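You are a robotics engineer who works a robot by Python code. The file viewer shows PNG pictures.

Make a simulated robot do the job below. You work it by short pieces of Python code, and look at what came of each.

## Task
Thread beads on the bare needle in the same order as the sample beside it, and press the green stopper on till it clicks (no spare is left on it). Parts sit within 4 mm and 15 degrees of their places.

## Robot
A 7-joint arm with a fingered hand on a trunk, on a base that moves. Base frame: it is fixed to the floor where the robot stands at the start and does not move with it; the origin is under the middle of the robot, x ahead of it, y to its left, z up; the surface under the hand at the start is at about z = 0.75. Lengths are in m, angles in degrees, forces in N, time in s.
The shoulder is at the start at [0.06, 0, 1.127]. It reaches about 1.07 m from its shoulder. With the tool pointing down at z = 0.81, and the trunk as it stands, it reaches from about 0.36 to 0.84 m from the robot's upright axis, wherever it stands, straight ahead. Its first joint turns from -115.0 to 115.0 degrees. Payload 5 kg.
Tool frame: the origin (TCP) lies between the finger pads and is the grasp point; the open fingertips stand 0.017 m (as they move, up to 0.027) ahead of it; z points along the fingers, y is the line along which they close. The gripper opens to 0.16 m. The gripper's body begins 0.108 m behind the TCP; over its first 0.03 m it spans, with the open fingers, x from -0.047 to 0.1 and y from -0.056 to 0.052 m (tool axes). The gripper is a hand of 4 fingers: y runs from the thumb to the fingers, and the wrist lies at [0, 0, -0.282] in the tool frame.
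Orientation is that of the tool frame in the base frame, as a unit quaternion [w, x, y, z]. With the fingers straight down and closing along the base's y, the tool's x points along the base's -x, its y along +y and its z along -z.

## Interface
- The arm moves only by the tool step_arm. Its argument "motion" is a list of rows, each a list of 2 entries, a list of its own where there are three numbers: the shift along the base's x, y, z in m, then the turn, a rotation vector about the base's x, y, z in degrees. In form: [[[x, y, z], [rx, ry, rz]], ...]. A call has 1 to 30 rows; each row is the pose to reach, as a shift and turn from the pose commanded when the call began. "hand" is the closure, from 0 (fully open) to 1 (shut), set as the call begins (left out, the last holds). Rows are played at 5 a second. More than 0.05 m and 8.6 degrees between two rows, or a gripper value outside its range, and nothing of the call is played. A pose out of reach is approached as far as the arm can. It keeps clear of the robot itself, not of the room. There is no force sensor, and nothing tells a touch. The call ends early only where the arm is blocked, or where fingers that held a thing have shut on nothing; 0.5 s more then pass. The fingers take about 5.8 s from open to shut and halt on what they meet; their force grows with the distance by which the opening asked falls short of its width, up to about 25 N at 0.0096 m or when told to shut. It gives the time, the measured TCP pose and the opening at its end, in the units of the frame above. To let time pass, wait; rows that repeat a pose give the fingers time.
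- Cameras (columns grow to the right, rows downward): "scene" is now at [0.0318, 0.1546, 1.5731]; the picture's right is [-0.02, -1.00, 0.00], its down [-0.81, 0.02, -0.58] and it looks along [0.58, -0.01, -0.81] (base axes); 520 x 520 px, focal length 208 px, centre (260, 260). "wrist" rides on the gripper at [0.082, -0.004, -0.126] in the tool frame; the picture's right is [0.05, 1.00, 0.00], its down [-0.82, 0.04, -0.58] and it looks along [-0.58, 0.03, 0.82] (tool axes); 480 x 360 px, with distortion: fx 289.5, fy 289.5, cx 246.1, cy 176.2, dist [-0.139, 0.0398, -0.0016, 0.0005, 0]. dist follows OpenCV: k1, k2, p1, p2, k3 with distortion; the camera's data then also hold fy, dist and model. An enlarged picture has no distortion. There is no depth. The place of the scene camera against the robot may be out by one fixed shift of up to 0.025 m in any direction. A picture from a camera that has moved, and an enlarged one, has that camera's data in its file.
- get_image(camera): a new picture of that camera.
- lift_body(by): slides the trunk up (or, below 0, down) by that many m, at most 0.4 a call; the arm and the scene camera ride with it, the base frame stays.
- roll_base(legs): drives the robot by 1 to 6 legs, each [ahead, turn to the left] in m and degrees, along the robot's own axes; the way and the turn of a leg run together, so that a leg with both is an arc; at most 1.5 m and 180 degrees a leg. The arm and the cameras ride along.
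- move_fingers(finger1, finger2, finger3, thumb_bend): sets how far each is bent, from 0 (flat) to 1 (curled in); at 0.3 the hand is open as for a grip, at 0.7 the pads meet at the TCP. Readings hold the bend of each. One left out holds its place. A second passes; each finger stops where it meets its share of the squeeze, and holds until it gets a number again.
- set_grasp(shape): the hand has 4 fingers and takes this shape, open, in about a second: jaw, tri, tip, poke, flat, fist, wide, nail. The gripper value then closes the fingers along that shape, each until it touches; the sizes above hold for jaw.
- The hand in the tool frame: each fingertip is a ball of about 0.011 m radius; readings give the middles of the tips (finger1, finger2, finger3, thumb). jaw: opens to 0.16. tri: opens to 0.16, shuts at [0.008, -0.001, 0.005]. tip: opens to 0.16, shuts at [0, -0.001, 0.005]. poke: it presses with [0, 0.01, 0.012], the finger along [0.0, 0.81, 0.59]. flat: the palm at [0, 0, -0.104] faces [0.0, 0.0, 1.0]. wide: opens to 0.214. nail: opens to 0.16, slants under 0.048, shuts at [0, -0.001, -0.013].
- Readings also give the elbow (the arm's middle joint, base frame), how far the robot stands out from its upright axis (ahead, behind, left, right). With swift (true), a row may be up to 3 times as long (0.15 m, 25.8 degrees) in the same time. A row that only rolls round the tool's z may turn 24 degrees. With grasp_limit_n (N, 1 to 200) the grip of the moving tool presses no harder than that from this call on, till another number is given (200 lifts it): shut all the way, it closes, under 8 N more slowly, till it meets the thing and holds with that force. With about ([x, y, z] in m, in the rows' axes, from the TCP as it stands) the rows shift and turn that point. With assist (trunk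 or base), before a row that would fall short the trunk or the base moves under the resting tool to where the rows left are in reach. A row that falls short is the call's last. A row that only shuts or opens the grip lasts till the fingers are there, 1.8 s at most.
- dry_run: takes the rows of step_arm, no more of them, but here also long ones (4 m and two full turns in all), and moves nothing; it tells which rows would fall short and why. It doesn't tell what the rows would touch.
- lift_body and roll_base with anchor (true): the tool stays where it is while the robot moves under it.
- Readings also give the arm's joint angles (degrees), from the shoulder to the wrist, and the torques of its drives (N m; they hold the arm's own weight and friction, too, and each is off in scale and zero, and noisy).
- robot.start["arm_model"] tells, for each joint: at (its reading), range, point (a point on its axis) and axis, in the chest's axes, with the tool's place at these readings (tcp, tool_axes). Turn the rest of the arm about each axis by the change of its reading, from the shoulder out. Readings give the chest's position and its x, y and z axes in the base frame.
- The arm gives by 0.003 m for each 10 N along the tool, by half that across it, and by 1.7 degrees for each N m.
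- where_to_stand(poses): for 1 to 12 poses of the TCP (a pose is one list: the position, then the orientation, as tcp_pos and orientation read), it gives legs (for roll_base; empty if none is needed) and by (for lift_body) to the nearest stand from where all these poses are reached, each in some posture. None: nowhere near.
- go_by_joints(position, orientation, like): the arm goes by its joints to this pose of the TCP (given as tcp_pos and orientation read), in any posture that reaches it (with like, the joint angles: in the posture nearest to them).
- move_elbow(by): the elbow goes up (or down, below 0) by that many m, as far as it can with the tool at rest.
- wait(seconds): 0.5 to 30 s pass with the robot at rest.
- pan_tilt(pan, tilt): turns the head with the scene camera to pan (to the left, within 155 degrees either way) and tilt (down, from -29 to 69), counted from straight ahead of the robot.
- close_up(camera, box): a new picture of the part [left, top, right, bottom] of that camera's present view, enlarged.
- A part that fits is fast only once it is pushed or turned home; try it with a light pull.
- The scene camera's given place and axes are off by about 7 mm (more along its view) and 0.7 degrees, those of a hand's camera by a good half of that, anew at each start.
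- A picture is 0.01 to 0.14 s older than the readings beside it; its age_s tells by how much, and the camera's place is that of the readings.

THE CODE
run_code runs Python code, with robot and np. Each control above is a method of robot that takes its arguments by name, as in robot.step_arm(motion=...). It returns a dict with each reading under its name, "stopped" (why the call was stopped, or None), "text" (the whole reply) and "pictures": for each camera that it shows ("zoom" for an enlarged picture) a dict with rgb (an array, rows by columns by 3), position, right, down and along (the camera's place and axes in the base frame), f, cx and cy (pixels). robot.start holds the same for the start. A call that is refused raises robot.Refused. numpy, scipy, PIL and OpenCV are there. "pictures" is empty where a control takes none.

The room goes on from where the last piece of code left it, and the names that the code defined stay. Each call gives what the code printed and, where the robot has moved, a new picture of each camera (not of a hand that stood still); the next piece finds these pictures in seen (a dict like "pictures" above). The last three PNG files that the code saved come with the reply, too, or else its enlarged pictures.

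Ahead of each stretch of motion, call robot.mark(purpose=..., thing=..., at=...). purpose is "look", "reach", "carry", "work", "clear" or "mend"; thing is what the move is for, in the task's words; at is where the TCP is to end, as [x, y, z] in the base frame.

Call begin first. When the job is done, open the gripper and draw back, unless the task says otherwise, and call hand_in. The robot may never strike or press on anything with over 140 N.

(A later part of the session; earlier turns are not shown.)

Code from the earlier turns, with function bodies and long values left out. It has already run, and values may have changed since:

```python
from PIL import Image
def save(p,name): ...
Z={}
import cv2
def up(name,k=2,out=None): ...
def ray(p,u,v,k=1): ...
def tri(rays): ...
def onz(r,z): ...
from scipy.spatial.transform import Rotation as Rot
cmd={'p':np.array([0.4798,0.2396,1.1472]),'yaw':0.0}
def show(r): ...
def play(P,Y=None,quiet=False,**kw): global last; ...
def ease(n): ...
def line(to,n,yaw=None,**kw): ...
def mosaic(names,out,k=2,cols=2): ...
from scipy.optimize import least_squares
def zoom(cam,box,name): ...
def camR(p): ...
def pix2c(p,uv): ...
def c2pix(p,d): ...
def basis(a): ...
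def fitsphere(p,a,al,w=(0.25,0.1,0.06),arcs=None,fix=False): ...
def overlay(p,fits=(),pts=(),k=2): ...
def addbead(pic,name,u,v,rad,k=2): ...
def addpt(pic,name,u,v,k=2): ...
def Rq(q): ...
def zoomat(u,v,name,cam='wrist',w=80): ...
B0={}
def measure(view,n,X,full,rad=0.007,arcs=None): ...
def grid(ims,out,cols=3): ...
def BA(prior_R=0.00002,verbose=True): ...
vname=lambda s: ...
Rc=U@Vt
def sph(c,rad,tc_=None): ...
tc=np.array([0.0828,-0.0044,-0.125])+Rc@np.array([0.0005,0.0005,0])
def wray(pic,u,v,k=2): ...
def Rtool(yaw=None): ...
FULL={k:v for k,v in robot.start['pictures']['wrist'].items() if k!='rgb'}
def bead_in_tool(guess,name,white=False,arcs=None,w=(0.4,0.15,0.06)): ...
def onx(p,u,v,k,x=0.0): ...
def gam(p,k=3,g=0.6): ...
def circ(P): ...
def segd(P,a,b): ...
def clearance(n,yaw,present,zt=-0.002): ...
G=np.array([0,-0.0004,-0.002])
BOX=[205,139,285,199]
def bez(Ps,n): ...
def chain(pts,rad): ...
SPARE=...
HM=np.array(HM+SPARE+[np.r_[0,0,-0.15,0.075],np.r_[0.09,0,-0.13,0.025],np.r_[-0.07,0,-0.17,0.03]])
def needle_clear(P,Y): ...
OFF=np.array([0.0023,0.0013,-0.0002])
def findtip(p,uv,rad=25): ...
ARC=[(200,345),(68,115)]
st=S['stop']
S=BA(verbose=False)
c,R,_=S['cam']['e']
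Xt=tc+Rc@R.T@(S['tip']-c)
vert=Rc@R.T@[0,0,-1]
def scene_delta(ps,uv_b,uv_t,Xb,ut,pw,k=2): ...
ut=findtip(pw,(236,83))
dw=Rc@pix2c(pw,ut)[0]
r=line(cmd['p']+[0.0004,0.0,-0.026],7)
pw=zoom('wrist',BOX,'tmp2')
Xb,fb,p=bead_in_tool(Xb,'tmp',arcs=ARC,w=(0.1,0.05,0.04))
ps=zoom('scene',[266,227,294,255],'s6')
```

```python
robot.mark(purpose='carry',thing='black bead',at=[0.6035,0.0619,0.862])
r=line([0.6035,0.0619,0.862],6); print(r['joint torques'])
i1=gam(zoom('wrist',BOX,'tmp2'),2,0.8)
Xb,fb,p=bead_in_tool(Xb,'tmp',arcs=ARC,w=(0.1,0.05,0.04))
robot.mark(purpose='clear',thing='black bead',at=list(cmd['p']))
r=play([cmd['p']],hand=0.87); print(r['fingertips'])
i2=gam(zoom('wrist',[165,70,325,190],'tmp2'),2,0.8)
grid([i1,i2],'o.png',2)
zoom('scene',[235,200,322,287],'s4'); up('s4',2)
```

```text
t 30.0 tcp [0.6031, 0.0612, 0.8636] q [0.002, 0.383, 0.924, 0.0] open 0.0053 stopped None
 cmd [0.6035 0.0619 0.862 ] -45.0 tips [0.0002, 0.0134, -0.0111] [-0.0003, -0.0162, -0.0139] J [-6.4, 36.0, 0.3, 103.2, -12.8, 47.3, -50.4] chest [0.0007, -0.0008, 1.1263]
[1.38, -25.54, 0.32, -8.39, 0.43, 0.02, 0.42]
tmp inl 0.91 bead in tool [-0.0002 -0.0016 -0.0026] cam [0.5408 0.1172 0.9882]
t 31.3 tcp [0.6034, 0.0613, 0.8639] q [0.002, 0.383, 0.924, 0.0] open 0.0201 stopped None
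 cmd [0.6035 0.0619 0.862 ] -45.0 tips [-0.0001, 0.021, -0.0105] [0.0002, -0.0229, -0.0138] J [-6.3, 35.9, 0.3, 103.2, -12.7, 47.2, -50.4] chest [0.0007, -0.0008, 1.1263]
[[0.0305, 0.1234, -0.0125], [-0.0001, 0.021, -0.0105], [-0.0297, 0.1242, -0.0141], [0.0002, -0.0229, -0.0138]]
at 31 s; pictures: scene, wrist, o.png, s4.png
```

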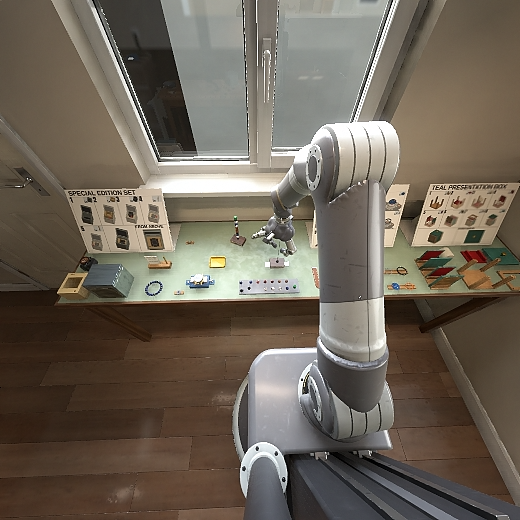

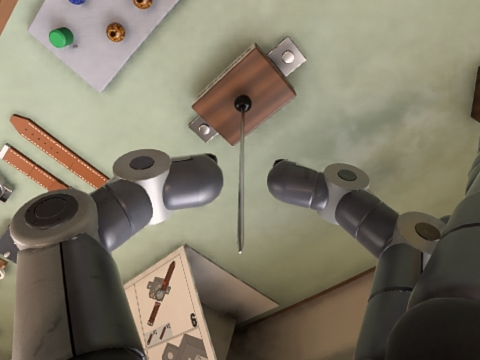

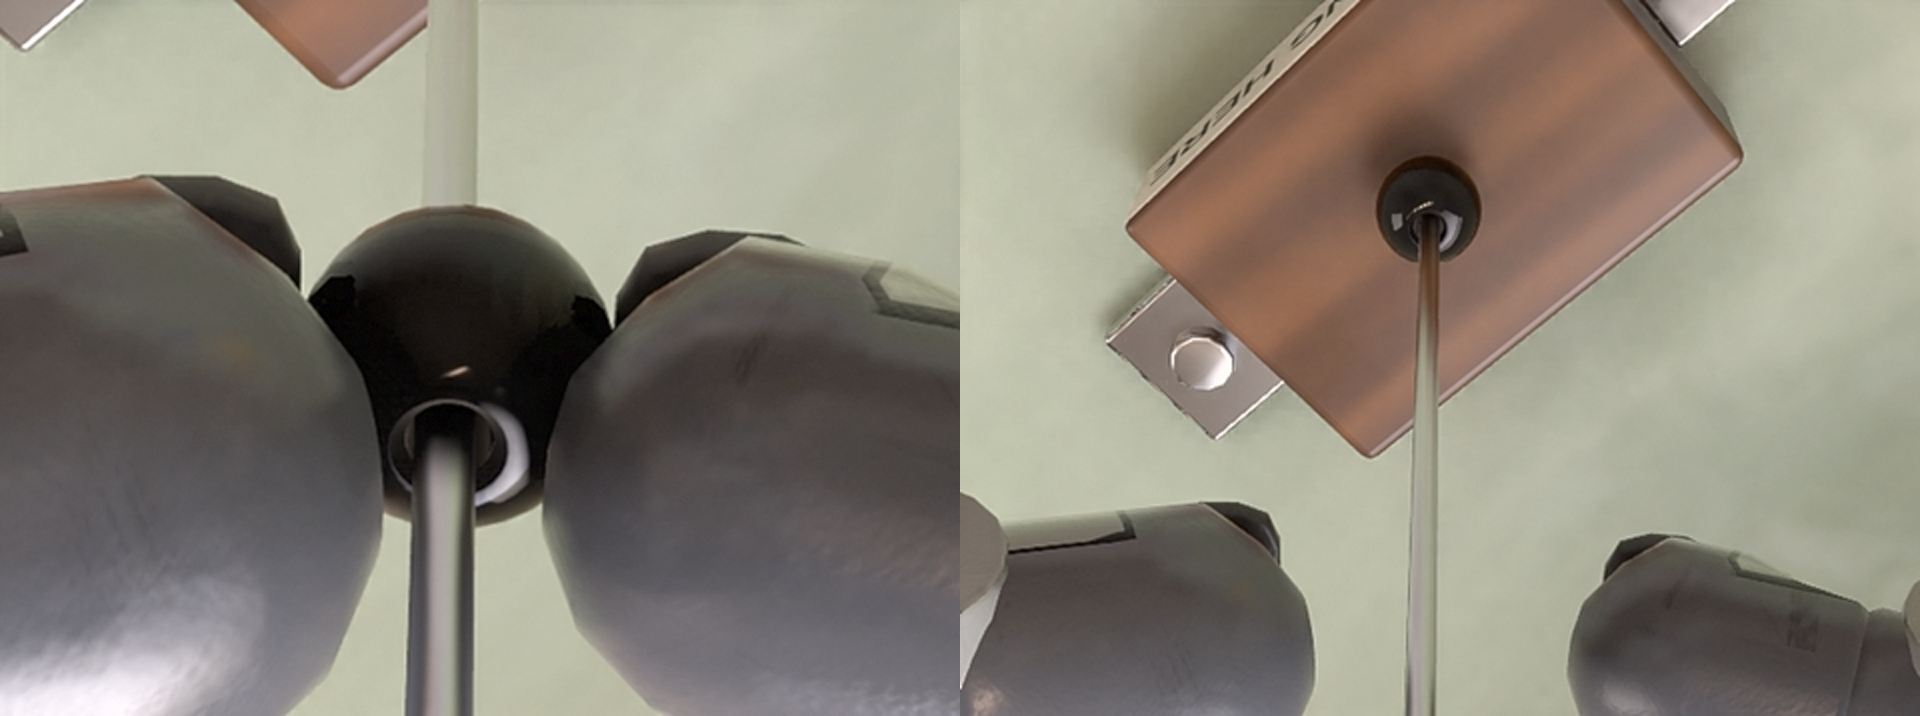

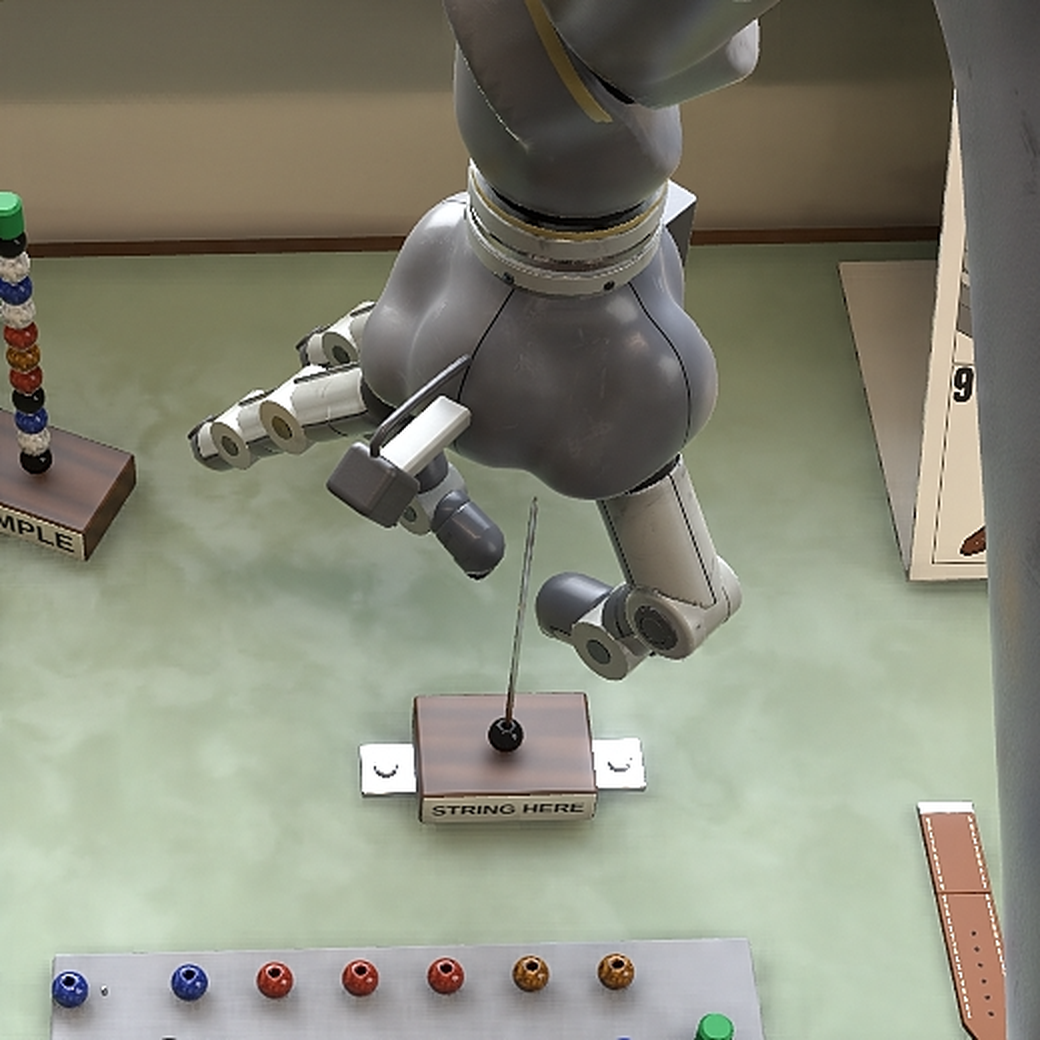

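```python
c,R,_=S['cam']['w']
print([onz((c,R@pix2c(Z['w4'],[u/2,v/2])[0]),S['base'][2]) for u,v in [(280,83),(688,106),(720,371),(330,352)]])
def boxd(W,c,h):
    q=abs(W-c)-h;return np.linalg.norm(np.maximum(q,0),axis=1)+np.minimum(q.max(1),0)
def fixed_clear(T,yaw):
    W=HM[:,:3]@Rtool(yaw).T+T;b=S['base']
    return [(segd(W,b,S['tip'])-0.007-HM[:,3]).min(),(boxd(W,b-[0,0,0.01],[0.026,0.036,0.01])-HM[:,3]).min(),(boxd(W,b-[0,0,0.017],[0.013,0.06,0.003])-HM[:,3]).min()]
order=['wh1','blue2','bk2','red1','amb1','red2','wh2','blue1','wh3','bk1','stop']
present=[b for b in B0 if b!='bk3']+['stop']
for n in order:
  for m in ([n,'amb2'] if n=='amb1' else [n]):
    out=[]
    for y in list(range(-135,75,5)):
        cl=[1000*c[0] for c in clearance(m,y,present)];fc=[1000*c for c in fixed_clear(np.r_[S[m][:2],S['zb']-0.002],y)]
        if cl[0]>1.2 and cl[1]>0 and fc[0]>10 and min(fc[1:])>1: out.append('%d:%.1f/%.1f/%d'%(y,*cl,min(fc)))
    print(m,' '.join(out))
  present.remove(n)
```

```text
[array([0.5764, 0.0255, 0.7691]), array([0.5767, 0.094 , 0.7691]), array([0.6249, 0.0941, 0.7691]), array([0.625 , 0.025 , 0.7691])]
wh1 -65:2.2/0.7/14 -60:1.9/0.7/22 -35:2.1/0.7/47
blue2 -70:1.7/3.3/59 -65:3.5/5.4/59 -60:5.3/7.5/57 -55:7.1/9.8/56 -50:7.6/10.3/55 -45:5.9/8.0/56 -40:4.0/5.7/58 -35:2.2/3.7/60 35:2.3/3.1/38 40:3.6/3.5/37 45:1.9/3.7/38
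bk2 -130:2.7/0.7/13 -125:4.6/1.2/9 -120:6.5/3.7/4 -115:8.4/7.0/6 -110:10.1/10.4/10 -105:11.7/13.7/11 -100:13.1/16.9/17 -95:14.4/19.5/24 -90:15.7/20.5/32 -85:17.0/17.6/42 -80:16.2/14.6/50 -75:13.8/11.6/59 -70:11.1/8.6/68 -65:8.5/5.4/77 -60:6.0/2.6/85 -55:3.6/0.7/83 -50:1.6/0.7/82 -25:2.2/0.7/88 -20:4.3/1.0/92 -15:4.3/3.4/96 -10:2.4/3.0/100 60:6.0/1.3/64 65:8.7/4.7/65 70:11.2/8.0/66
red1 -80:15.5/24.2/9 -75:14.2/21.9/18 -70:13.0/19.7/27 -65:11.7/17.4/36 -60:10.4/15.0/38 -55:9.2/12.6/35 -50:7.6/10.3/33 -45:5.9/8.0/32 -40:4.0/5.7/32 -35:2.2/3.7/34 35:2.3/3.8/29 40:4.1/5.8/26 45:6.0/8.1/23 50:7.7/10.4/22 55:9.2/12.8/22 60:10.5/15.2/23 65:11.8/17.6/26 70:13.0/19.8/29
amb1 35:2.3/0.7/20 60:2.1/0.7/16 65:1.9/0.7/14
amb2 60:2.1/0.7/25 65:1.5/0.7/22
red2 35:2.3/3.8/29 40:4.1/5.9/26 45:6.0/8.2/22 50:7.7/10.4/20 55:9.2/12.8/17 60:10.5/15.2/15 65:11.8/17.6/14 70:13.0/19.8/13
wh2 -60:4.1/4.0/3 -55:6.1/6.3/8 -50:7.6/8.8/17 -45:5.8/8.0/25 -40:4.0/5.7/33 -35:2.2/3.7/42 35:2.2/3.8/59 40:4.0/5.8/55 45:5.9/8.1/51 50:6.5/6.2/47 55:4.5/3.7/44 60:2.6/1.4/41
blue1 -135:13.4/13.6/14 -130:11.5/10.9/12 -125:9.5/8.2/12 -120:7.3/5.3/17 -115:5.0/2.5/23 -110:2.9/0.2/31 -60:2.3/0.1/93 -55:4.5/1.9/93 -50:6.7/4.5/94 -45:8.9/7.4/96 -40:11.0/10.2/98 -35:12.9/12.9/102 -30:14.8/15.6/105 -25:16.6/18.2/110 -20:18.2/20.8/109 -15:19.5/23.3/103 -10:20.8/25.8/97 -5:22.1/28.3/92 0:23.4/30.7/86 5:24.7/33.1/82 10:24.4/33.5/78 15:23.3/31.1/75 20:22.2/28.7/72 25:21.0/26.2/70 30:19.8/23.6/67 35:18.3/21.1/66 40:16.5/18.5/66 45:14.7/15.8/66 50:12.8/13.2/68 55:10.8/10.4/71 60:8.7/7.6/74 65:6.5/4.9/78 70:4.3/2.5/82
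wh3 -35:2.2/0.7/26 70:4.9/0.4/36
bk1 -135:79.8/83.8/36 -130:84.3/86.4/36 -125:89.1/89.6/34 -120:94.0/93.2/32 -115:98.9/97.2/31 -110:103.6/101.5/34 -105:108.1/106.0/39 -100:112.2/110.5/47 -95:116.1/115.0/56 -90:119.7/119.0/66 -85:122.4/122.2/75 -80:124.2/125.0/85 -75:125.0/127.3/94 -70:123.6/124.8/102 -65:122.1/122.2/111 -60:119.9/119.4/115 -55:116.9/116.0/113 -50:113.1/111.7/113 -45:108.9/107.0/113 -40:104.1/102.3/114 -35:98.9/97.7/116 -30:93.2/93.3/119 -25:87.4/89.2/122 -20:81.7/85.6/125 -15:76.4/82.5/130 -10:71.6/80.0/129 -5:67.3/78.2/123 0:63.7/77.0/117 5:60.8/76.7/112 10:59.0/77.2/106 15:58.1/78.0/102 20:58.2/77.8/98 25:59.5/77.0/94 30:61.6/76.7/92 35:64.7/77.3/90 40:68.6/78.6/89 45:73.0/80.7/88 50:78.0/83.4/88 55:83.4/86.6/88 60:89.2/90.4/89 65:95.0/94.6/91 70:100.5/99.1/94
stop -135:2.9/2.7/34 -130:4.7/5.0/40 -125:6.6/7.4/31 -120:8.5/9.9/22 -115:10.2/12.4/13 -110:11.8/15.0/6 -105:13.1/17.4/1 -25:1.8/0.7/12 -20:3.8/1.3/21 -15:2.0/2.7/31 40:2.3/3.0/43 45:4.2/5.0/46 50:6.1/7.3/50 55:7.8/9.7/54 60:9.5/12.1/59 65:11.3/14.6/62 70:12.9/17.1/57
at 31 s; pictures: none, as the robot has not moved
```

```python
import itertools,functools
SPA=np.array(SPARE)
@functools.lru_cache(None)
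def pair(n,y,m):
    cl=clearance(n,y,[m]);W=SPA[:,:3]@Rtool(y).T+np.r_[S[n][:2],S['zb']-0.002]
    sp=(np.linalg.norm(W-np.r_[S[m][:2],S['zb']],axis=1)-SPA[:,3]-(0.01 if m=='stop' else 0.007)).min()
    return cl[0][0]*1000,cl[1][0]*1000,sp*1000
@functools.lru_cache(None)
def fx(n,y):
    T=np.r_[S[n][:2],S['zb']-0.002];W=SPA[:,:3]@Rtool(y).T+T
    return [1000*c for c in fixed_clear(T,y)+[(boxd(W,np.array([0.4805,0.105,0.754]),[0.037,0.133,0.003])-SPA[:,3]).min()]]
def opts(n,present):
    out=[]
    for y in range(-135,75,2):
        f=fx(n,y)
        if f[0]<8 or min(f[1:])<-3: continue
        c=np.min([pair(n,y,m) for m in present if m!=n],0)
        if c[0]>1.5 and c[1]>0 and c[2]>2: out.append((abs(y+45)/20-min(c[0],4)-min(c[1],2)-min(min(f[1:]),4),y,np.round(c,1),np.round(f)))
    return sorted(out,key=lambda t:t[0])
cache={};res=[]
for wh in itertools.permutations(['wh1','wh2','wh3']):
 for bl in itertools.permutations(['blue1','blue2','blue3'],2):
  for rd in itertools.permutations(['red1','red2','red3'],2):
   for am in ['amb1','amb2']:
    o=[wh[0],bl[0],'bk2',rd[0],am,rd[1],wh[1],bl[1],wh[2],'bk1','stop'];pr=[b for b in B0 if b!='bk3']+['stop'];tot=0;pl=[]
    for n in o:
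        k=(n,tuple(pr))
        if k not in cache: cache[k]=opts(n,pr)[:1]
        if not cache[k]: tot=1e9;break
        tot+=cache[k][0][0]+(2 if n=='blue1' else 0);pl.append((n,)+cache[k][0][1:]);pr.remove(n)
    if tot<1e9: res.append((tot,pl))
res.sort(key=lambda t:t[0])
for t,pl in res[:6]: print(round(t,1),[(q[0],q[1]) for q in pl])
for q in res[0][1]: print(q)
print([(y,np.round(fx('amb1',y))) for y in (-55,-51,-47,-43,-39)])
```

```text
-86.0 [('wh2', -61), ('blue2', -45), ('bk2', -59), ('red2', -45), ('amb1', 61), ('red1', -23), ('wh3', 73), ('blue1', -45), ('wh1', -61), ('bk1', -45), ('stop', -109)]
-86.0 [('wh2', -61), ('blue2', -45), ('bk2', -59), ('red2', -45), ('amb1', 61), ('red1', -23), ('wh1', -61), ('blue1', -45), ('wh3', 73), ('bk1', -45), ('stop', -109)]
-85.6 [('wh2', -61), ('blue3', -123), ('bk2', -59), ('red1', -75), ('amb2', 69), ('red2', -45), ('wh1', -61), ('blue2', -45), ('wh3', 37), ('bk1', -45), ('stop', -109)]
-85.6 [('wh2', -61), ('blue3', -123), ('bk2', -59), ('red2', -45), ('amb2', 69), ('red1', -75), ('wh1', -61), ('blue2', -45), ('wh3', 37), ('bk1', -45), ('stop', -109)]
-85.6 [('wh2', -61), ('blue3', -123), ('bk2', -59), ('red1', -75), ('amb2', 69), ('red2', -45), ('wh3', 37), ('blue2', -45), ('wh1', -61), ('bk1', -45), ('stop', -109)]
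-85.6 [('wh2', -61), ('blue3', -123), ('bk2', -59), ('red2', -45), ('amb2', 69), ('red1', -75), ('wh3', 37), ('blue2', -45), ('wh1', -61), ('bk1', -45), ('stop', -109)]
('wh2', -61, array([ 2.3,  0.7, 12.4]), array([43.,  6.,  3.,  5.]))
('blue2', -45, array([ 5.9,  8. , 39.7]), array([ 57., 102.,  97.,  33.]))
('bk2', -59, array([ 5.5,  2.2, 29.9]), array([ 85., 106.,  88.,  23.]))
('red2', -45, array([ 5.8,  8. , 31.9]), array([18., 54., 37., 18.]))
('amb1', 61, array([ 3.4,  3.3, 12.7]), array([20., 16., 35.,  5.]))
('red1', -23, array([6.8, 2.6, 4.8]), array([41., 77., 83.,  6.]))
('wh3', 73, array([ 6.4,  2.1, 56.9]), array([47., 36., 55., 49.]))
('blue1', -45, array([ 8.9,  7.4, 93.9]), array([ 96., 134., 128.,  62.]))
('wh1', -61, array([28.7, 31.8, 54.4]), array([68., 35., 21.,  6.]))
('bk1', -45, array([108.9, 107. , 154.8]), array([114., 151., 144.,  32.]))
('stop', -109, array([12.1, 15.4, 53.3]), array([56., 21.,  5., 39.]))
[(-55, array([  7., -18.,  -8.,  30.])), (-51, array([ 13., -11.,  -8.,  25.])), (-47, array([18., -6., -8., 20.])), (-43, array([20., -2., -8., 15.])), (-39, array([20.,  3., -7.,  8.]))]
at 31 s; pictures: none, as the robot has not moved
```

```python
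present=[b for b in B0 if b!='bk3']+['stop']
def visible(Xt):
    d=Xt-tc;D=np.linalg.norm(d);d/=D;V=HM[:-3,:3]-tc;t=V@d
    dist=np.linalg.norm(V-t[:,None]*d,axis=1)-HM[:-3,3]+0.002-0.007*t/D
    u,v=c2pix(FULL,Rc.T@d);return dist.min()>0 and 25<u<455 and 25<v<335 and (Rc.T@d)[2]>0.7
def locate(n):
    Rt=Rtool();T=cmd['p']-OFF;ob=[];ims=[]
    cand=[m for m in present if m!='stop' and (m==n or visible(Rt.T@(S[m]-T)))]
    cand=sorted(cand,key=lambda m:np.linalg.norm(S[m]-S[n]))[:8]
    for m in cand:
        s=sph(Rt.T@(S[m]-T),0.007);p=zoomat(*c2pix(FULL,s['a']),'tmp');f=fitsphere(p,s['a'],s['al'],w=(0.35,0.15,0.06))
        if f['inl']>0.5: ob.append((m,f['a'],f['al'],p['f']))
        ims.append(overlay(p,[f],k=1))
    def F(x):
        R=Rot.from_rotvec(x[3:]).as_matrix()@Rt;res=[x[:3]/0.0012,x[3:]/0.004]
        for m,a,al,f in ob:
            d=Rc.T@(R.T@(S[m]-T-x[:3])-tc);D=np.linalg.norm(d)
            res+=[(d/D-a)*D/0.00012,[((np.arcsin(S['R']/D)-al)*f/a[2]**1.5+(S['biasw'] if m[:2]=='wh' else S['bias']))/0.4]]
        return np.concatenate(res)
    o=least_squares(F,np.zeros(6),x_scale=0.001,loss='soft_l1');x=o.x;R=Rot.from_rotvec(x[3:]).as_matrix()@Rt
    X=R.T@(S[n]-T-x[:3])
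    if ob and ob[0][0]==n: d=Rc@ob[0][1];X=tc+d*(X[2]-tc[2])/d[2]
    print('locate',n,[q[0] for q in ob],'pose err',x,'rms',round(o.fun.std(),2),'X',X)
    return X,ims
def goto_bead(n,yaw,what,nrows=12,up_=0.014,g=None,**kw):
    tg=np.r_[S[n][:2],S['zb']]-Rtool(yaw)@(G if g is None else g)+OFF;h=tg+[0,0,up_];p0=cmd['p']
    robot.mark(purpose='reach',thing=what,at=list(map(float,tg)))
    P=bez([p0,p0+Rtool()@[0.09,0,0],np.r_[h[:2],max(0.83,p0[2]-0.04)],h],nrows)
    s=np.clip((np.arange(1,nrows+1)-2.5)/(nrows-3.5),0,1);Y=cmd['yaw']+(yaw-cmd['yaw'])*s*s*(3-2*s)
    cl=needle_clear(P,Y);print('needle clearance',cl,'dyaw',abs(np.diff(Y)).max())
    assert cl[3:].min()>10
    return play(P,Y,**kw)
r=goto_bead('wh2',-60,'white bead')
X,ims=locate('wh2');grid(ims,'p1.png',4)
```

```text
needle clearance [-4. -2.  7. 23. 28. 36. 44. 51. 54. 53. 52. 52.] dyaw 2.62568695298188
t 34.0 tcp [0.4663, 0.09, 0.7753] q [0.0, 0.498, 0.867, -0.002] open 0.0202 stopped None
 cmd [0.4654 0.091  0.7753] -60.0 tips [-0.0001, 0.021, -0.0105] [0.0002, -0.0229, -0.0138] J [-14.4, 35.5, -1.8, 126.4, -2.5, 21.2, -25.4] chest [0.0008, -0.0008, 1.1263]
locate wh2 ['wh2', 'wh1', 'red2', 'amb1', 'blue3', 'red1', 'amb2', 'blue2'] pose err [ 0.0008  0.0005 -0.0006 -0.0051 -0.0005  0.0069] rms 0.48 X [ 0.0001 -0.0013  0.0114]
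at 34 s; pictures: scene, wrist, p1.png
```

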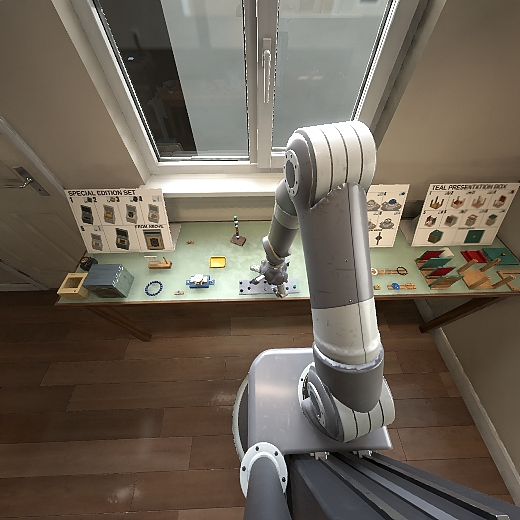

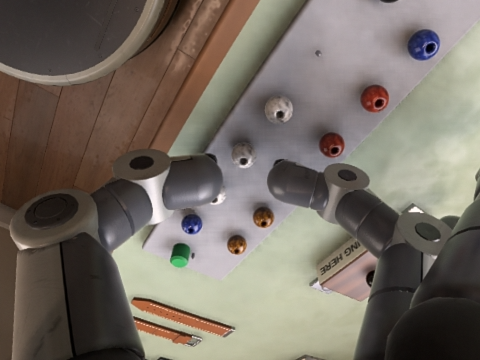

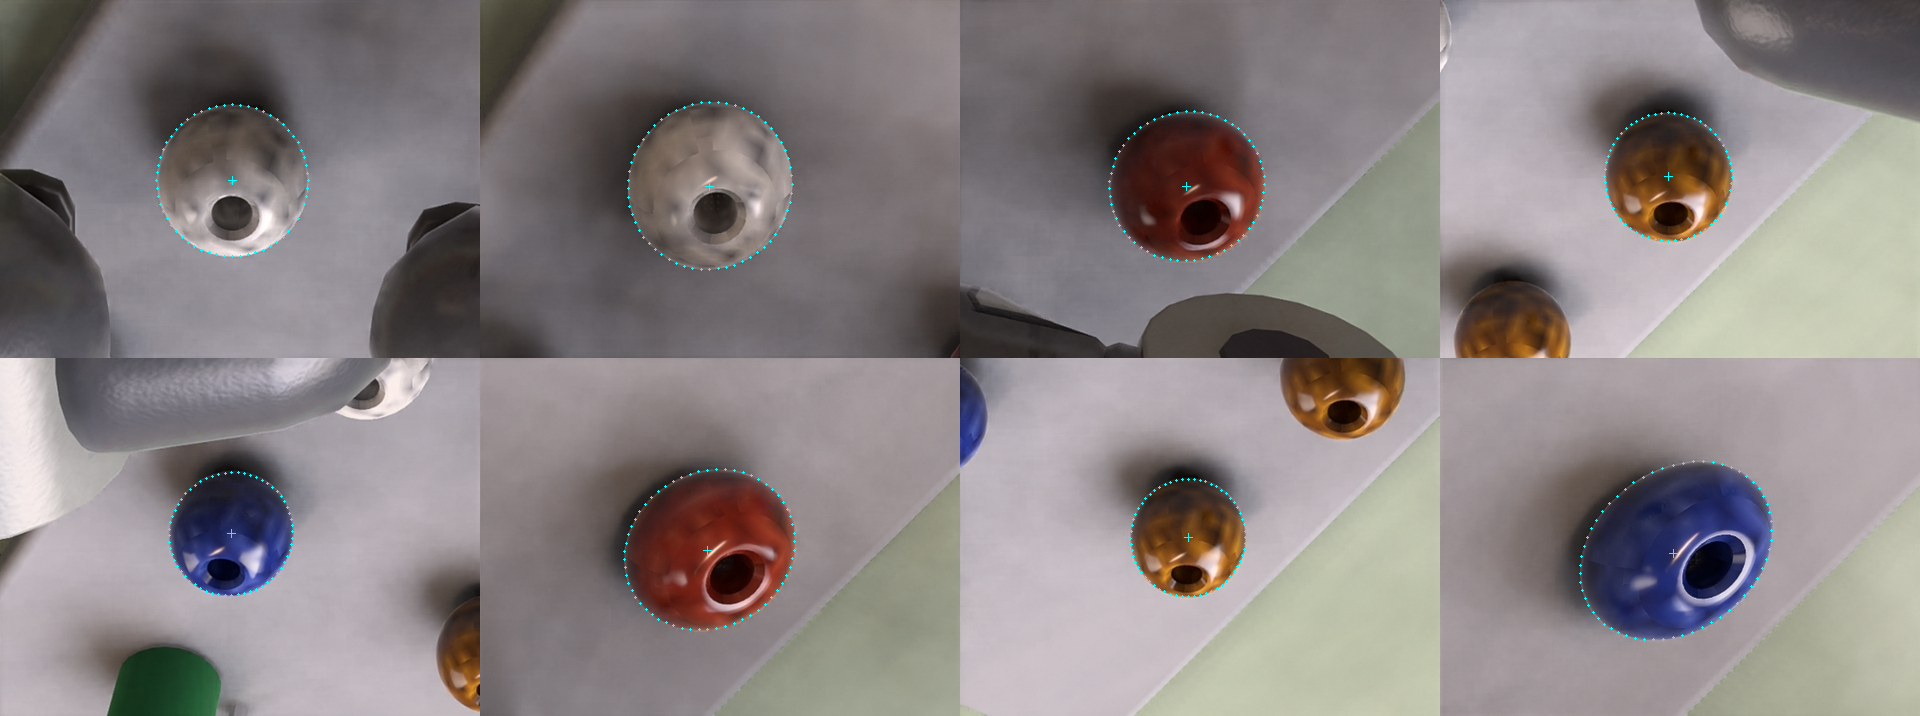

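```python
G=np.array([0,-0.0008,-0.002])
def grab(n,X):
    r=line(cmd['p']+Rtool()@(X-G),3,quiet=True)
    X2,ims=locate(n); i1=gam(zoom('wrist',BOX,'g0'),2,0.7)
    e=abs(X2-G)
    if e[0]>0.0011 or e[1]>0.0015 or e[2]>0.0012 or r['stopped']:
        print('not closing',X2); grid([i1],'o.png'); return None
    r=play([cmd['p']],hand=1.0,grasp_limit_n=5); print(r['fingertips'])
    i2=gam(zoom('wrist',BOX,'g1'),2,0.7); grid([i1,i2],'o.png'); return X2
Xg=grab('wh2',X)
```

```text
locate wh2 ['wh2', 'wh1', 'amb1', 'blue3', 'red1', 'amb2', 'blue2'] pose err [ 0.0012 -0.     -0.0005 -0.0053  0.0002  0.0072] rms 0.53 X [ 0.0005 -0.0009 -0.0019]
t 36.4 tcp [0.4669, 0.0902, 0.7621] q [0.0, 0.498, 0.867, -0.002] open 0.0042 stopped None
 cmd [0.4649 0.0908 0.7619] -60.0 tips [0.0001, 0.012, -0.0106] [-0.0001, -0.0163, -0.0128] J [-14.1, 37.4, -1.6, 126.0, -2.0, 19.4, -25.0] chest [0.0007, -0.0008, 1.1263]
[[0.0293, 0.1148, -0.0055], [0.0001, 0.012, -0.0106], [-0.0301, 0.114, -0.0063], [-0.0001, -0.0163, -0.0128]]
at 36 s; pictures: scene, wrist, o.png
```

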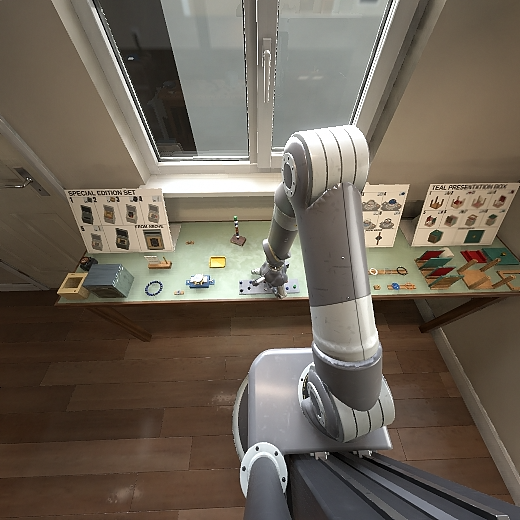

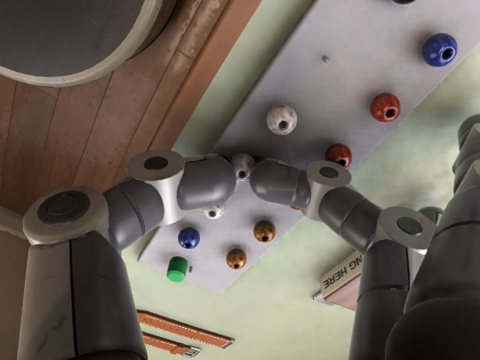

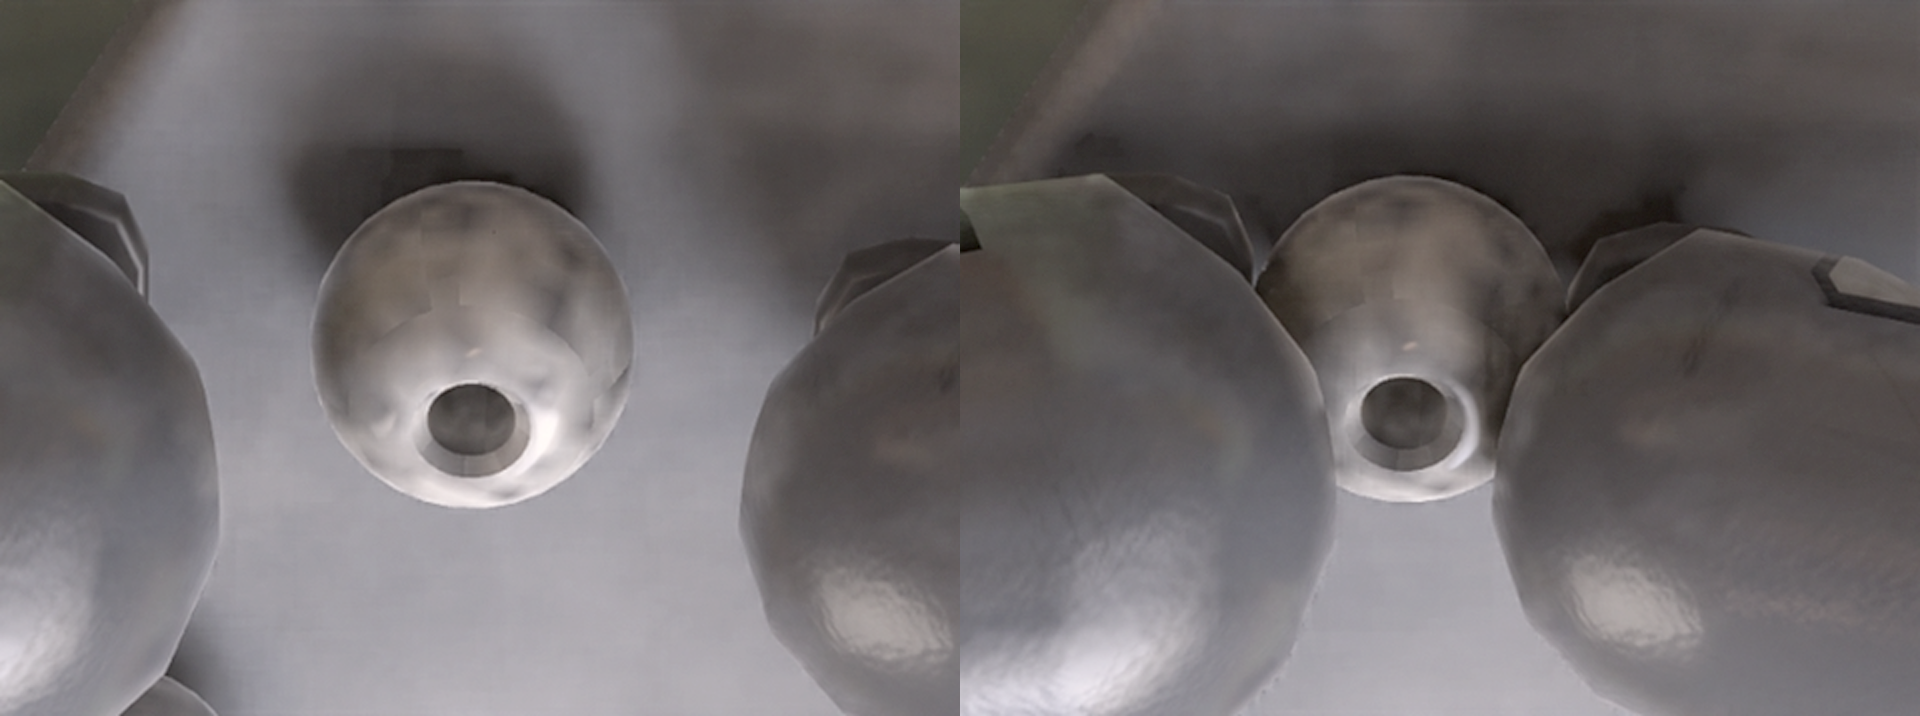

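```python
REF=Z['e0'];ce,Re,_=S['cam']['e']
FEAT=[((223,345),0.752),((310,431),0.752),((683,97),0.752),((301,363),0.755),((246,241),0.769),((730,180),0.769),((435,435),0.769)]
FEAT=[(np.round(np.array(uv)/2).astype(int),z) for uv,z in FEAT];FEAT=[(uv,onz((ce,Re@pix2c(REF,uv)[0]),z)) for uv,z in FEAT]
def match(ref,im,uv,h=10,s=22):
    T=ref[uv[1]-h:uv[1]+h+1,uv[0]-h:uv[0]+h+1].astype(np.float32);I=im[uv[1]-h-s:uv[1]+h+s+1,uv[0]-h-s:uv[0]+h+s+1].astype(np.float32)
    M=cv2.matchTemplate(I,T,cv2.TM_CCOEFF_NORMED);j,i=np.unravel_index(M[1:-1,1:-1].argmax(),(2*s-1,2*s-1));j+=1;i+=1
    sub=lambda a,b,c:0.5*(a-c)/(a-2*b+c)
    return uv+np.array([i-s+sub(*M[j,i-1:i+2]),j-s+sub(*M[j-1:j+2,i])]),M[j,i]
def tip_in_tool():
    pw=zoom('wrist',[205,131,285,191],'tw');ut=findtip(pw,(240,105),rad=36)
    pe=zoom('wrist',[165,40,325,160],'te');ob=[(S['tip'],pix2c(pw,ut)[0],3000)]
    for uv,Xw in FEAT:
        q,sc=match(REF['rgb'],pe['rgb'],uv)
        if sc>0.85: ob.append((Xw,pix2c(pe,q)[0],pe['f']/0.25))
    def F(x):
        R=Rot.from_rotvec(x[3:]).as_matrix()@Re;res=[x[3:]/0.005]
        for Xw,a,w in ob: d=R.T@(Xw-ce-x[:3]);res.append((d/np.linalg.norm(d)-a)*w)
        return np.concatenate(res)
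    o=least_squares(F,np.zeros(6),x_scale=0.001,loss='soft_l1');x=o.x;R=Rot.from_rotvec(x[3:]).as_matrix()@Re
    Xt=tc+Rc@R.T@(S['tip']-ce-x[:3]);print('feat',len(ob),'rms',round(o.fun.std(),2),'rot',x[3:],'tip in tool',Xt)
    return Xt,R@Rc.T,pw,ut
def aim(white=False,zg=-0.0022):
    Xt,Rt,pw,ut=tip_in_tool()
    Xb,fb,p=bead_in_tool([0,-0.0012,-0.0022],'tmp',white=white,arcs=ARC,w=(0.22,0.08,0.04))
    d=Xb-tc;zz=zg-0.0002+np.clip(Xb[2]-zg,-0.001,0.001)*0.3;Xb=tc+d*(zz-tc[2])/d[2]
    ps=zoom('scene',[266,227,294,255],'s6');us=findtip(ps,(257,270),rad=10)
    D=Rt@(Xt-Xb);Rs=camR(ps);db=pix2c(ps,us)[0]*0.877-Rs.T@D
    fs=dict(a=db/np.linalg.norm(db),al=0.007/np.linalg.norm(db))
    hole=c2pix(pw,Rc.T@(Xb-[0,0,0.00645]-tc))
    grid([overlay(pw,[fb],[ut,hole]),overlay(ps,[fs],[us],k=4)[640:1356,700:1450]],'o.png')
    print('bead',Xb,'delta',D);return D
HOV=np.array([0.6030,0.0618,0.9335])
def carry(n,what,Xg,nrows=14):
    present.remove(n);p0=cmd['p'];hov=HOV-Rtool(-45)@[Xg[0]+0.0002,0,0]
    u=(hov-p0)*[1,1,0];u/=np.linalg.norm(u)
    P=bez([p0,p0+[0,0,0.13],np.r_[(p0+0.03*u)[:2],0.975],hov-0.02*u+[0,0,0.025],hov],nrows)
    s=np.clip((np.arange(1,nrows+1)-2)/(nrows-3),0,1);Y=cmd['yaw']+(-45-cmd['yaw'])*s*s*(3-2*s)
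    cl=needle_clear(P,Y);print('needle clearance',cl,abs(np.diff(Y)).max());assert cl.min()>10
    robot.mark(purpose='carry',thing=what,at=list(map(float,hov)))
    return play(P,Y)
r=carry('wh2','white bead',Xg+[0.0003,0,0]);D=aim(True,Xg[2])
```

```text
needle clearance [52. 52. 52. 52. 53. 51. 47. 46. 49. 49. 35. 26. 19. 15.] 2.039819684447778
t 39.7 tcp [0.6029, 0.0604, 0.9324] q [-0.001, 0.385, 0.923, -0.001] open 0.004 stopped None
 cmd [0.6037 0.0611 0.9335] -45.0 tips [0.0001, 0.012, -0.0106] [-0.0001, -0.0163, -0.0128] J [-7.7, 29.6, -1.7, 101.5, -14.2, 57.1, -54.4] chest [-0.0002, -0.001, 1.1261]
feat 7 rms 0.31 rot [-0.0011  0.0029 -0.0039] tip in tool [ 0.001  -0.0012  0.0132]
tmp inl 0.94 bead in tool [-0.0001 -0.0019 -0.0005] cam [0.5418 0.1148 1.0571]
bead [ 0.0007 -0.0019 -0.0018] delta [ 0.0004  0.0007 -0.015 ]
at 40 s; pictures: scene, wrist, o.png
```

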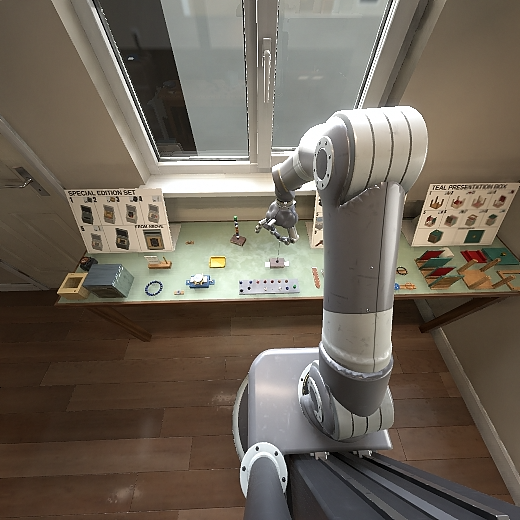

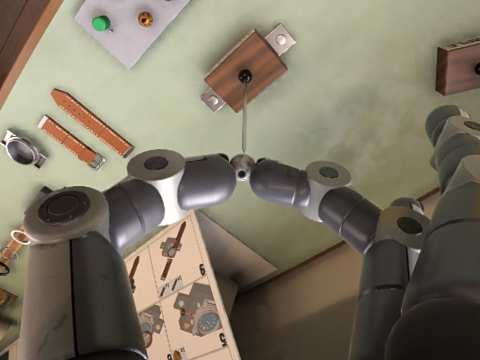

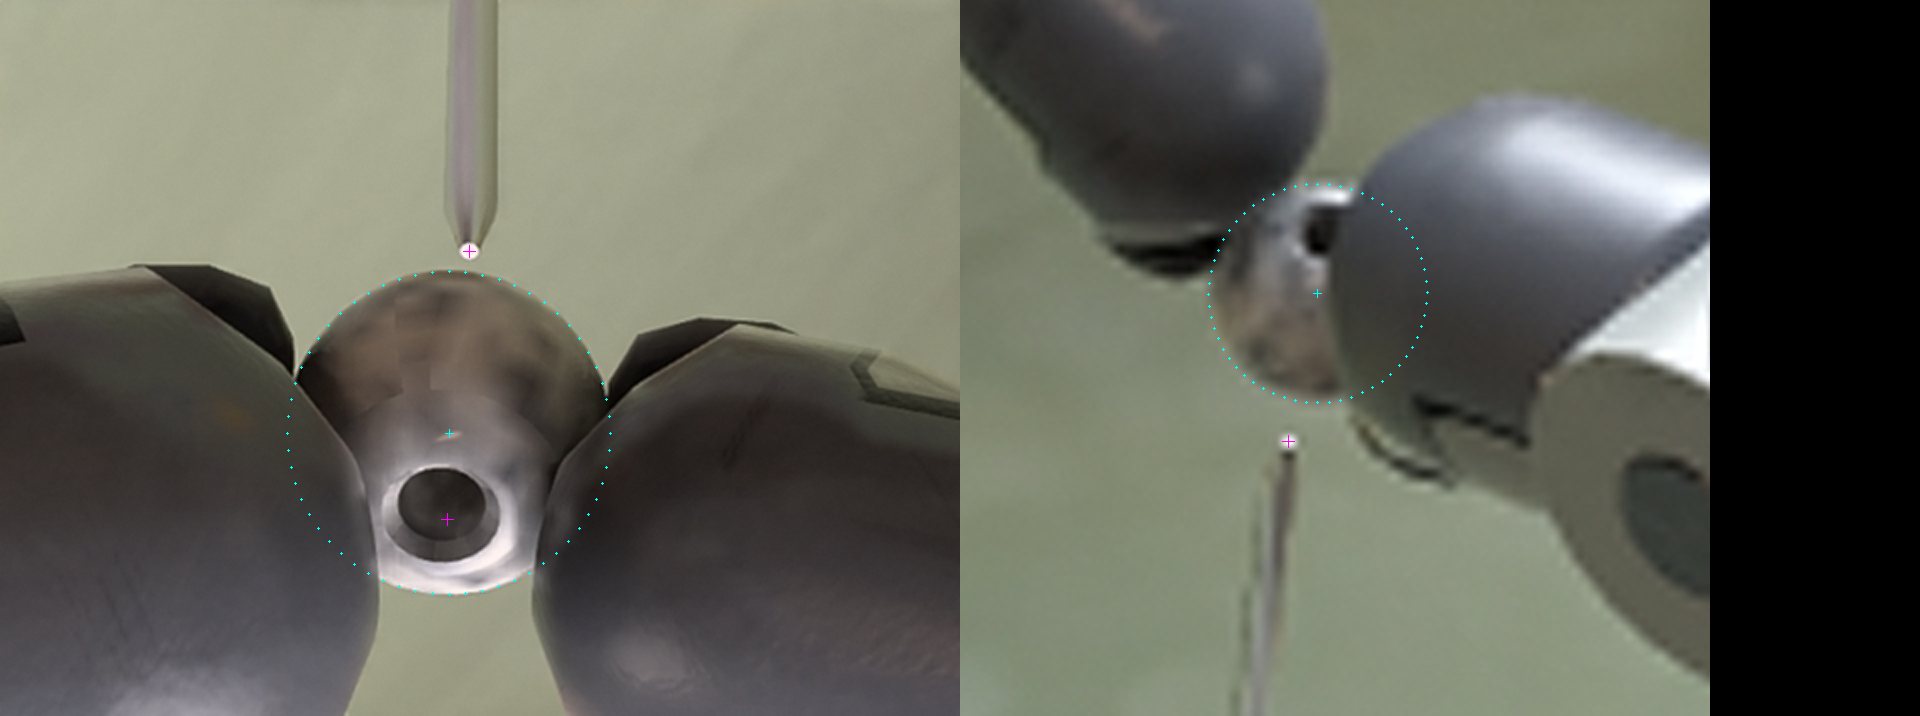

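```python
def thread(D,what,depth=0.035):
    # depth: how far the bead's centre ends below the needle's tip
    p0=cmd['p'];gap=-D[2];tot=gap+depth
    zs=[0.002,gap-0.0095,gap-0.0055,gap-0.001,gap+0.005]
    m=max(2,int(np.ceil((tot-zs[-1])/0.011)));t=np.arange(1,m+1)/m
    zs+=list(zs[-1]+(tot-zs[-1])*(0.6*t+0.4*np.sin(t*np.pi/2)))
    P=[p0+[D[0],D[1],-z] for z in zs]
    robot.mark(purpose='carry',thing=what,at=list(map(float,P[-1])))
    r=play(P);print(r['joint torques'])
    i1=gam(zoom('wrist',[185,139,305,229],'tmp2'),2,0.8)
    ps=zoom('scene',[266,230,294,258],'s6')
    grid([i1,gam(ps,2,0.8)[180:896,100:940]],'o.png',2)
def release(what):
    robot.mark(purpose='clear',thing=what,at=list(map(float,cmd['p'])))
    return play([cmd['p']],hand=0.87,quiet=True)
thread(D,'white bead',0.04)
```

```text
t 41.8 tcp [0.604, 0.0633, 0.8783] q [0.0, 0.385, 0.923, -0.001] open 0.0042 stopped None
 cmd [0.6041 0.0618 0.8785] -45.0 tips [0.0001, 0.012, -0.0106] [-0.0001, -0.0163, -0.0128] J [-7.6, 34.7, -1.3, 102.7, -12.1, 49.7, -51.9] chest [-0.0003, -0.0011, 1.1261]
[1.17, -25.49, 0.36, -9.37, 0.38, -0.01, 0.31]
at 42 s; pictures: scene, wrist, o.png
```

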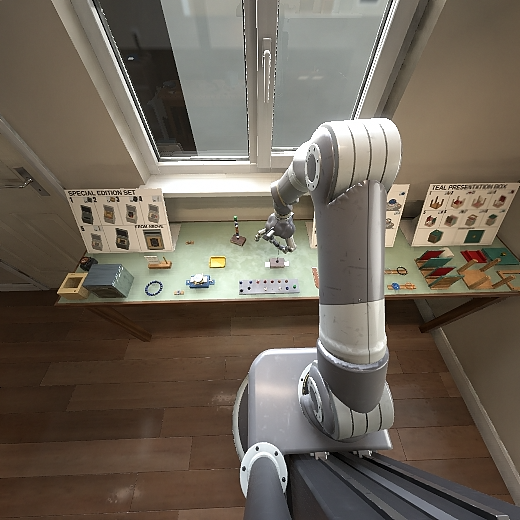

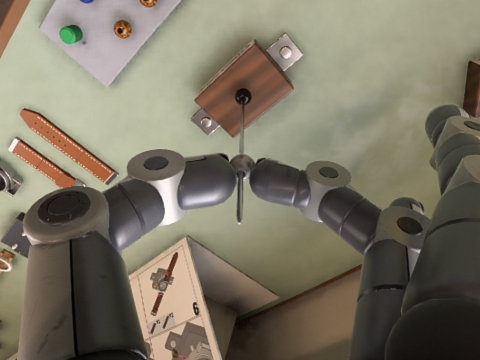

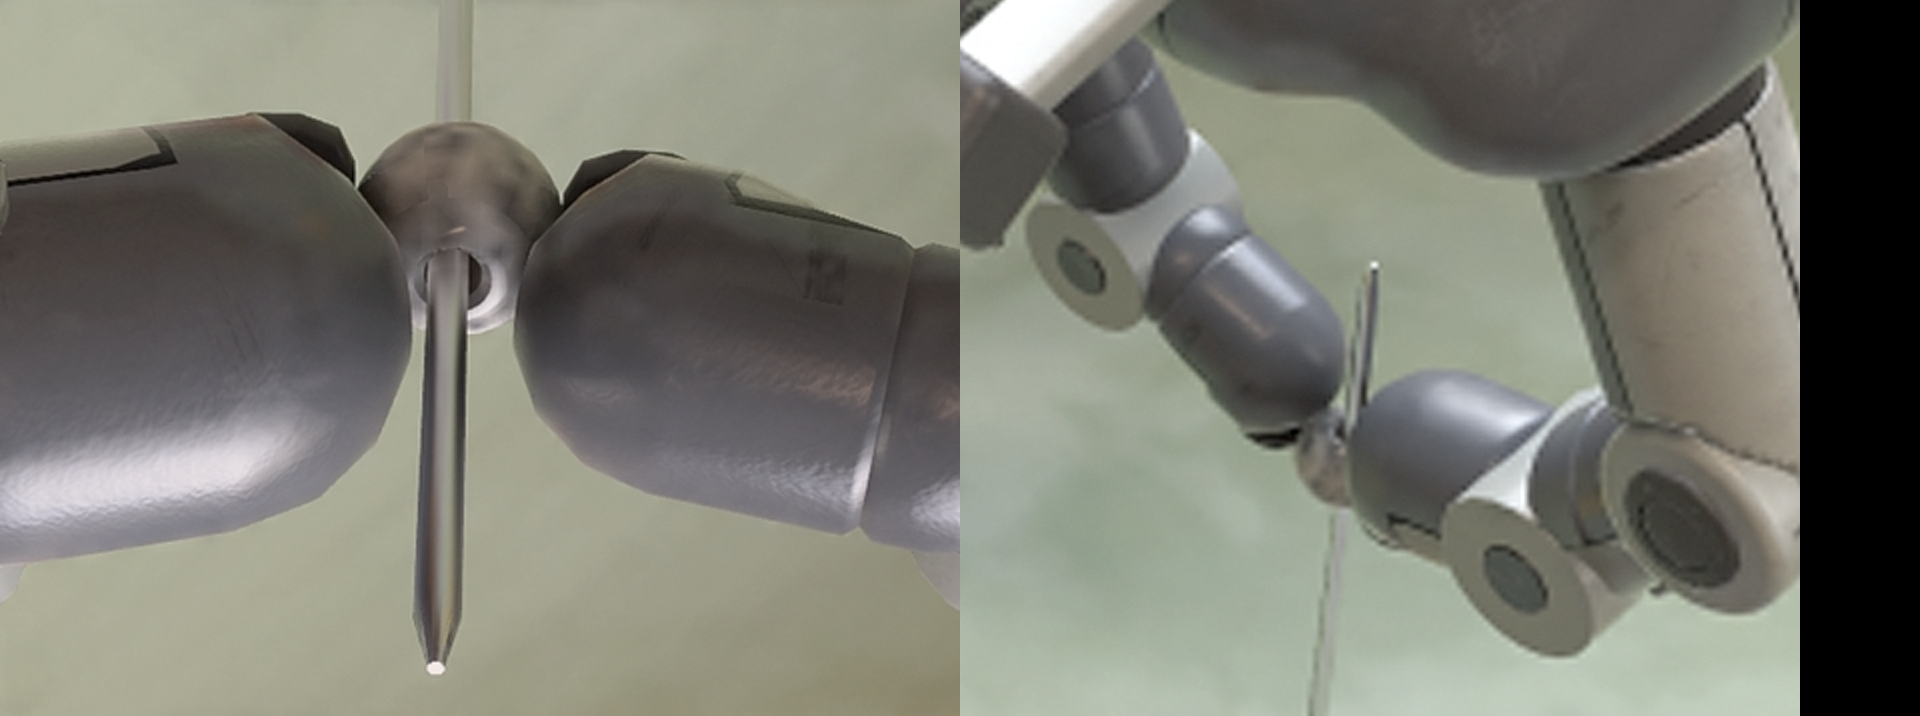

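```python
def stack(out='st.png'):
    a=gam(zoom('scene',[235,222,315,302],'ss'),2,0.9);Image.fromarray(a).save(out)
release('white bead')
r=goto_bead('blue2',-47,'blue bead')
X,ims=locate('blue2')
Xg=grab('blue2',X); stack()
```

```text
needle clearance [-4. -2.  8. 25. 45. 53. 63. 73. 74. 70. 67. 66.] dyaw 0.3500915937309159
t 46.0 tcp [0.5025, 0.1878, 0.776] q [0.001, 0.397, 0.918, 0.001] open 0.0213 stopped None
 cmd [0.502  0.1873 0.7753] -47.0 tips [-0.0003, 0.0209, -0.0124] [-0.0005, -0.0236, -0.0136] J [-23.0, 39.8, -0.1, 115.3, -7.0, 28.7, -27.9] chest [-0.0003, -0.0009, 1.1261]
locate blue2 ['blue2', 'bk2', 'blue1', 'bk1', 'red3', 'amb1'] pose err [0.0008 0.0008 0.0006 0.0015 0.001  0.0073] rms 0.46 X [-0.0001 -0.0019  0.0126]
locate blue2 ['blue2', 'bk2', 'blue1', 'bk1', 'red2', 'red3'] pose err [0.0002 0.0019 0.0008 0.002  0.0005 0.007 ] rms 0.52 X [-0.0011 -0.0011 -0.0018]
t 48.5 tcp [0.5001, 0.188, 0.7623] q [0.001, 0.397, 0.918, 0.002] open 0.0049 stopped None
 cmd [0.5012 0.1865 0.7606] -47.0 tips [0.0, 0.0117, -0.0105] [0.0002, -0.0158, -0.0137] J [-23.0, 41.6, 0.0, 115.1, -6.5, 26.8, -27.3] chest [-0.0003, -0.0009, 1.1261]
[[0.0303, 0.1129, -0.0064], [0.0, 0.0117, -0.0105], [-0.0297, 0.1134, -0.0046], [0.0002, -0.0158, -0.0137]]
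at 48 s; pictures: scene, wrist, o.png, st.png
```

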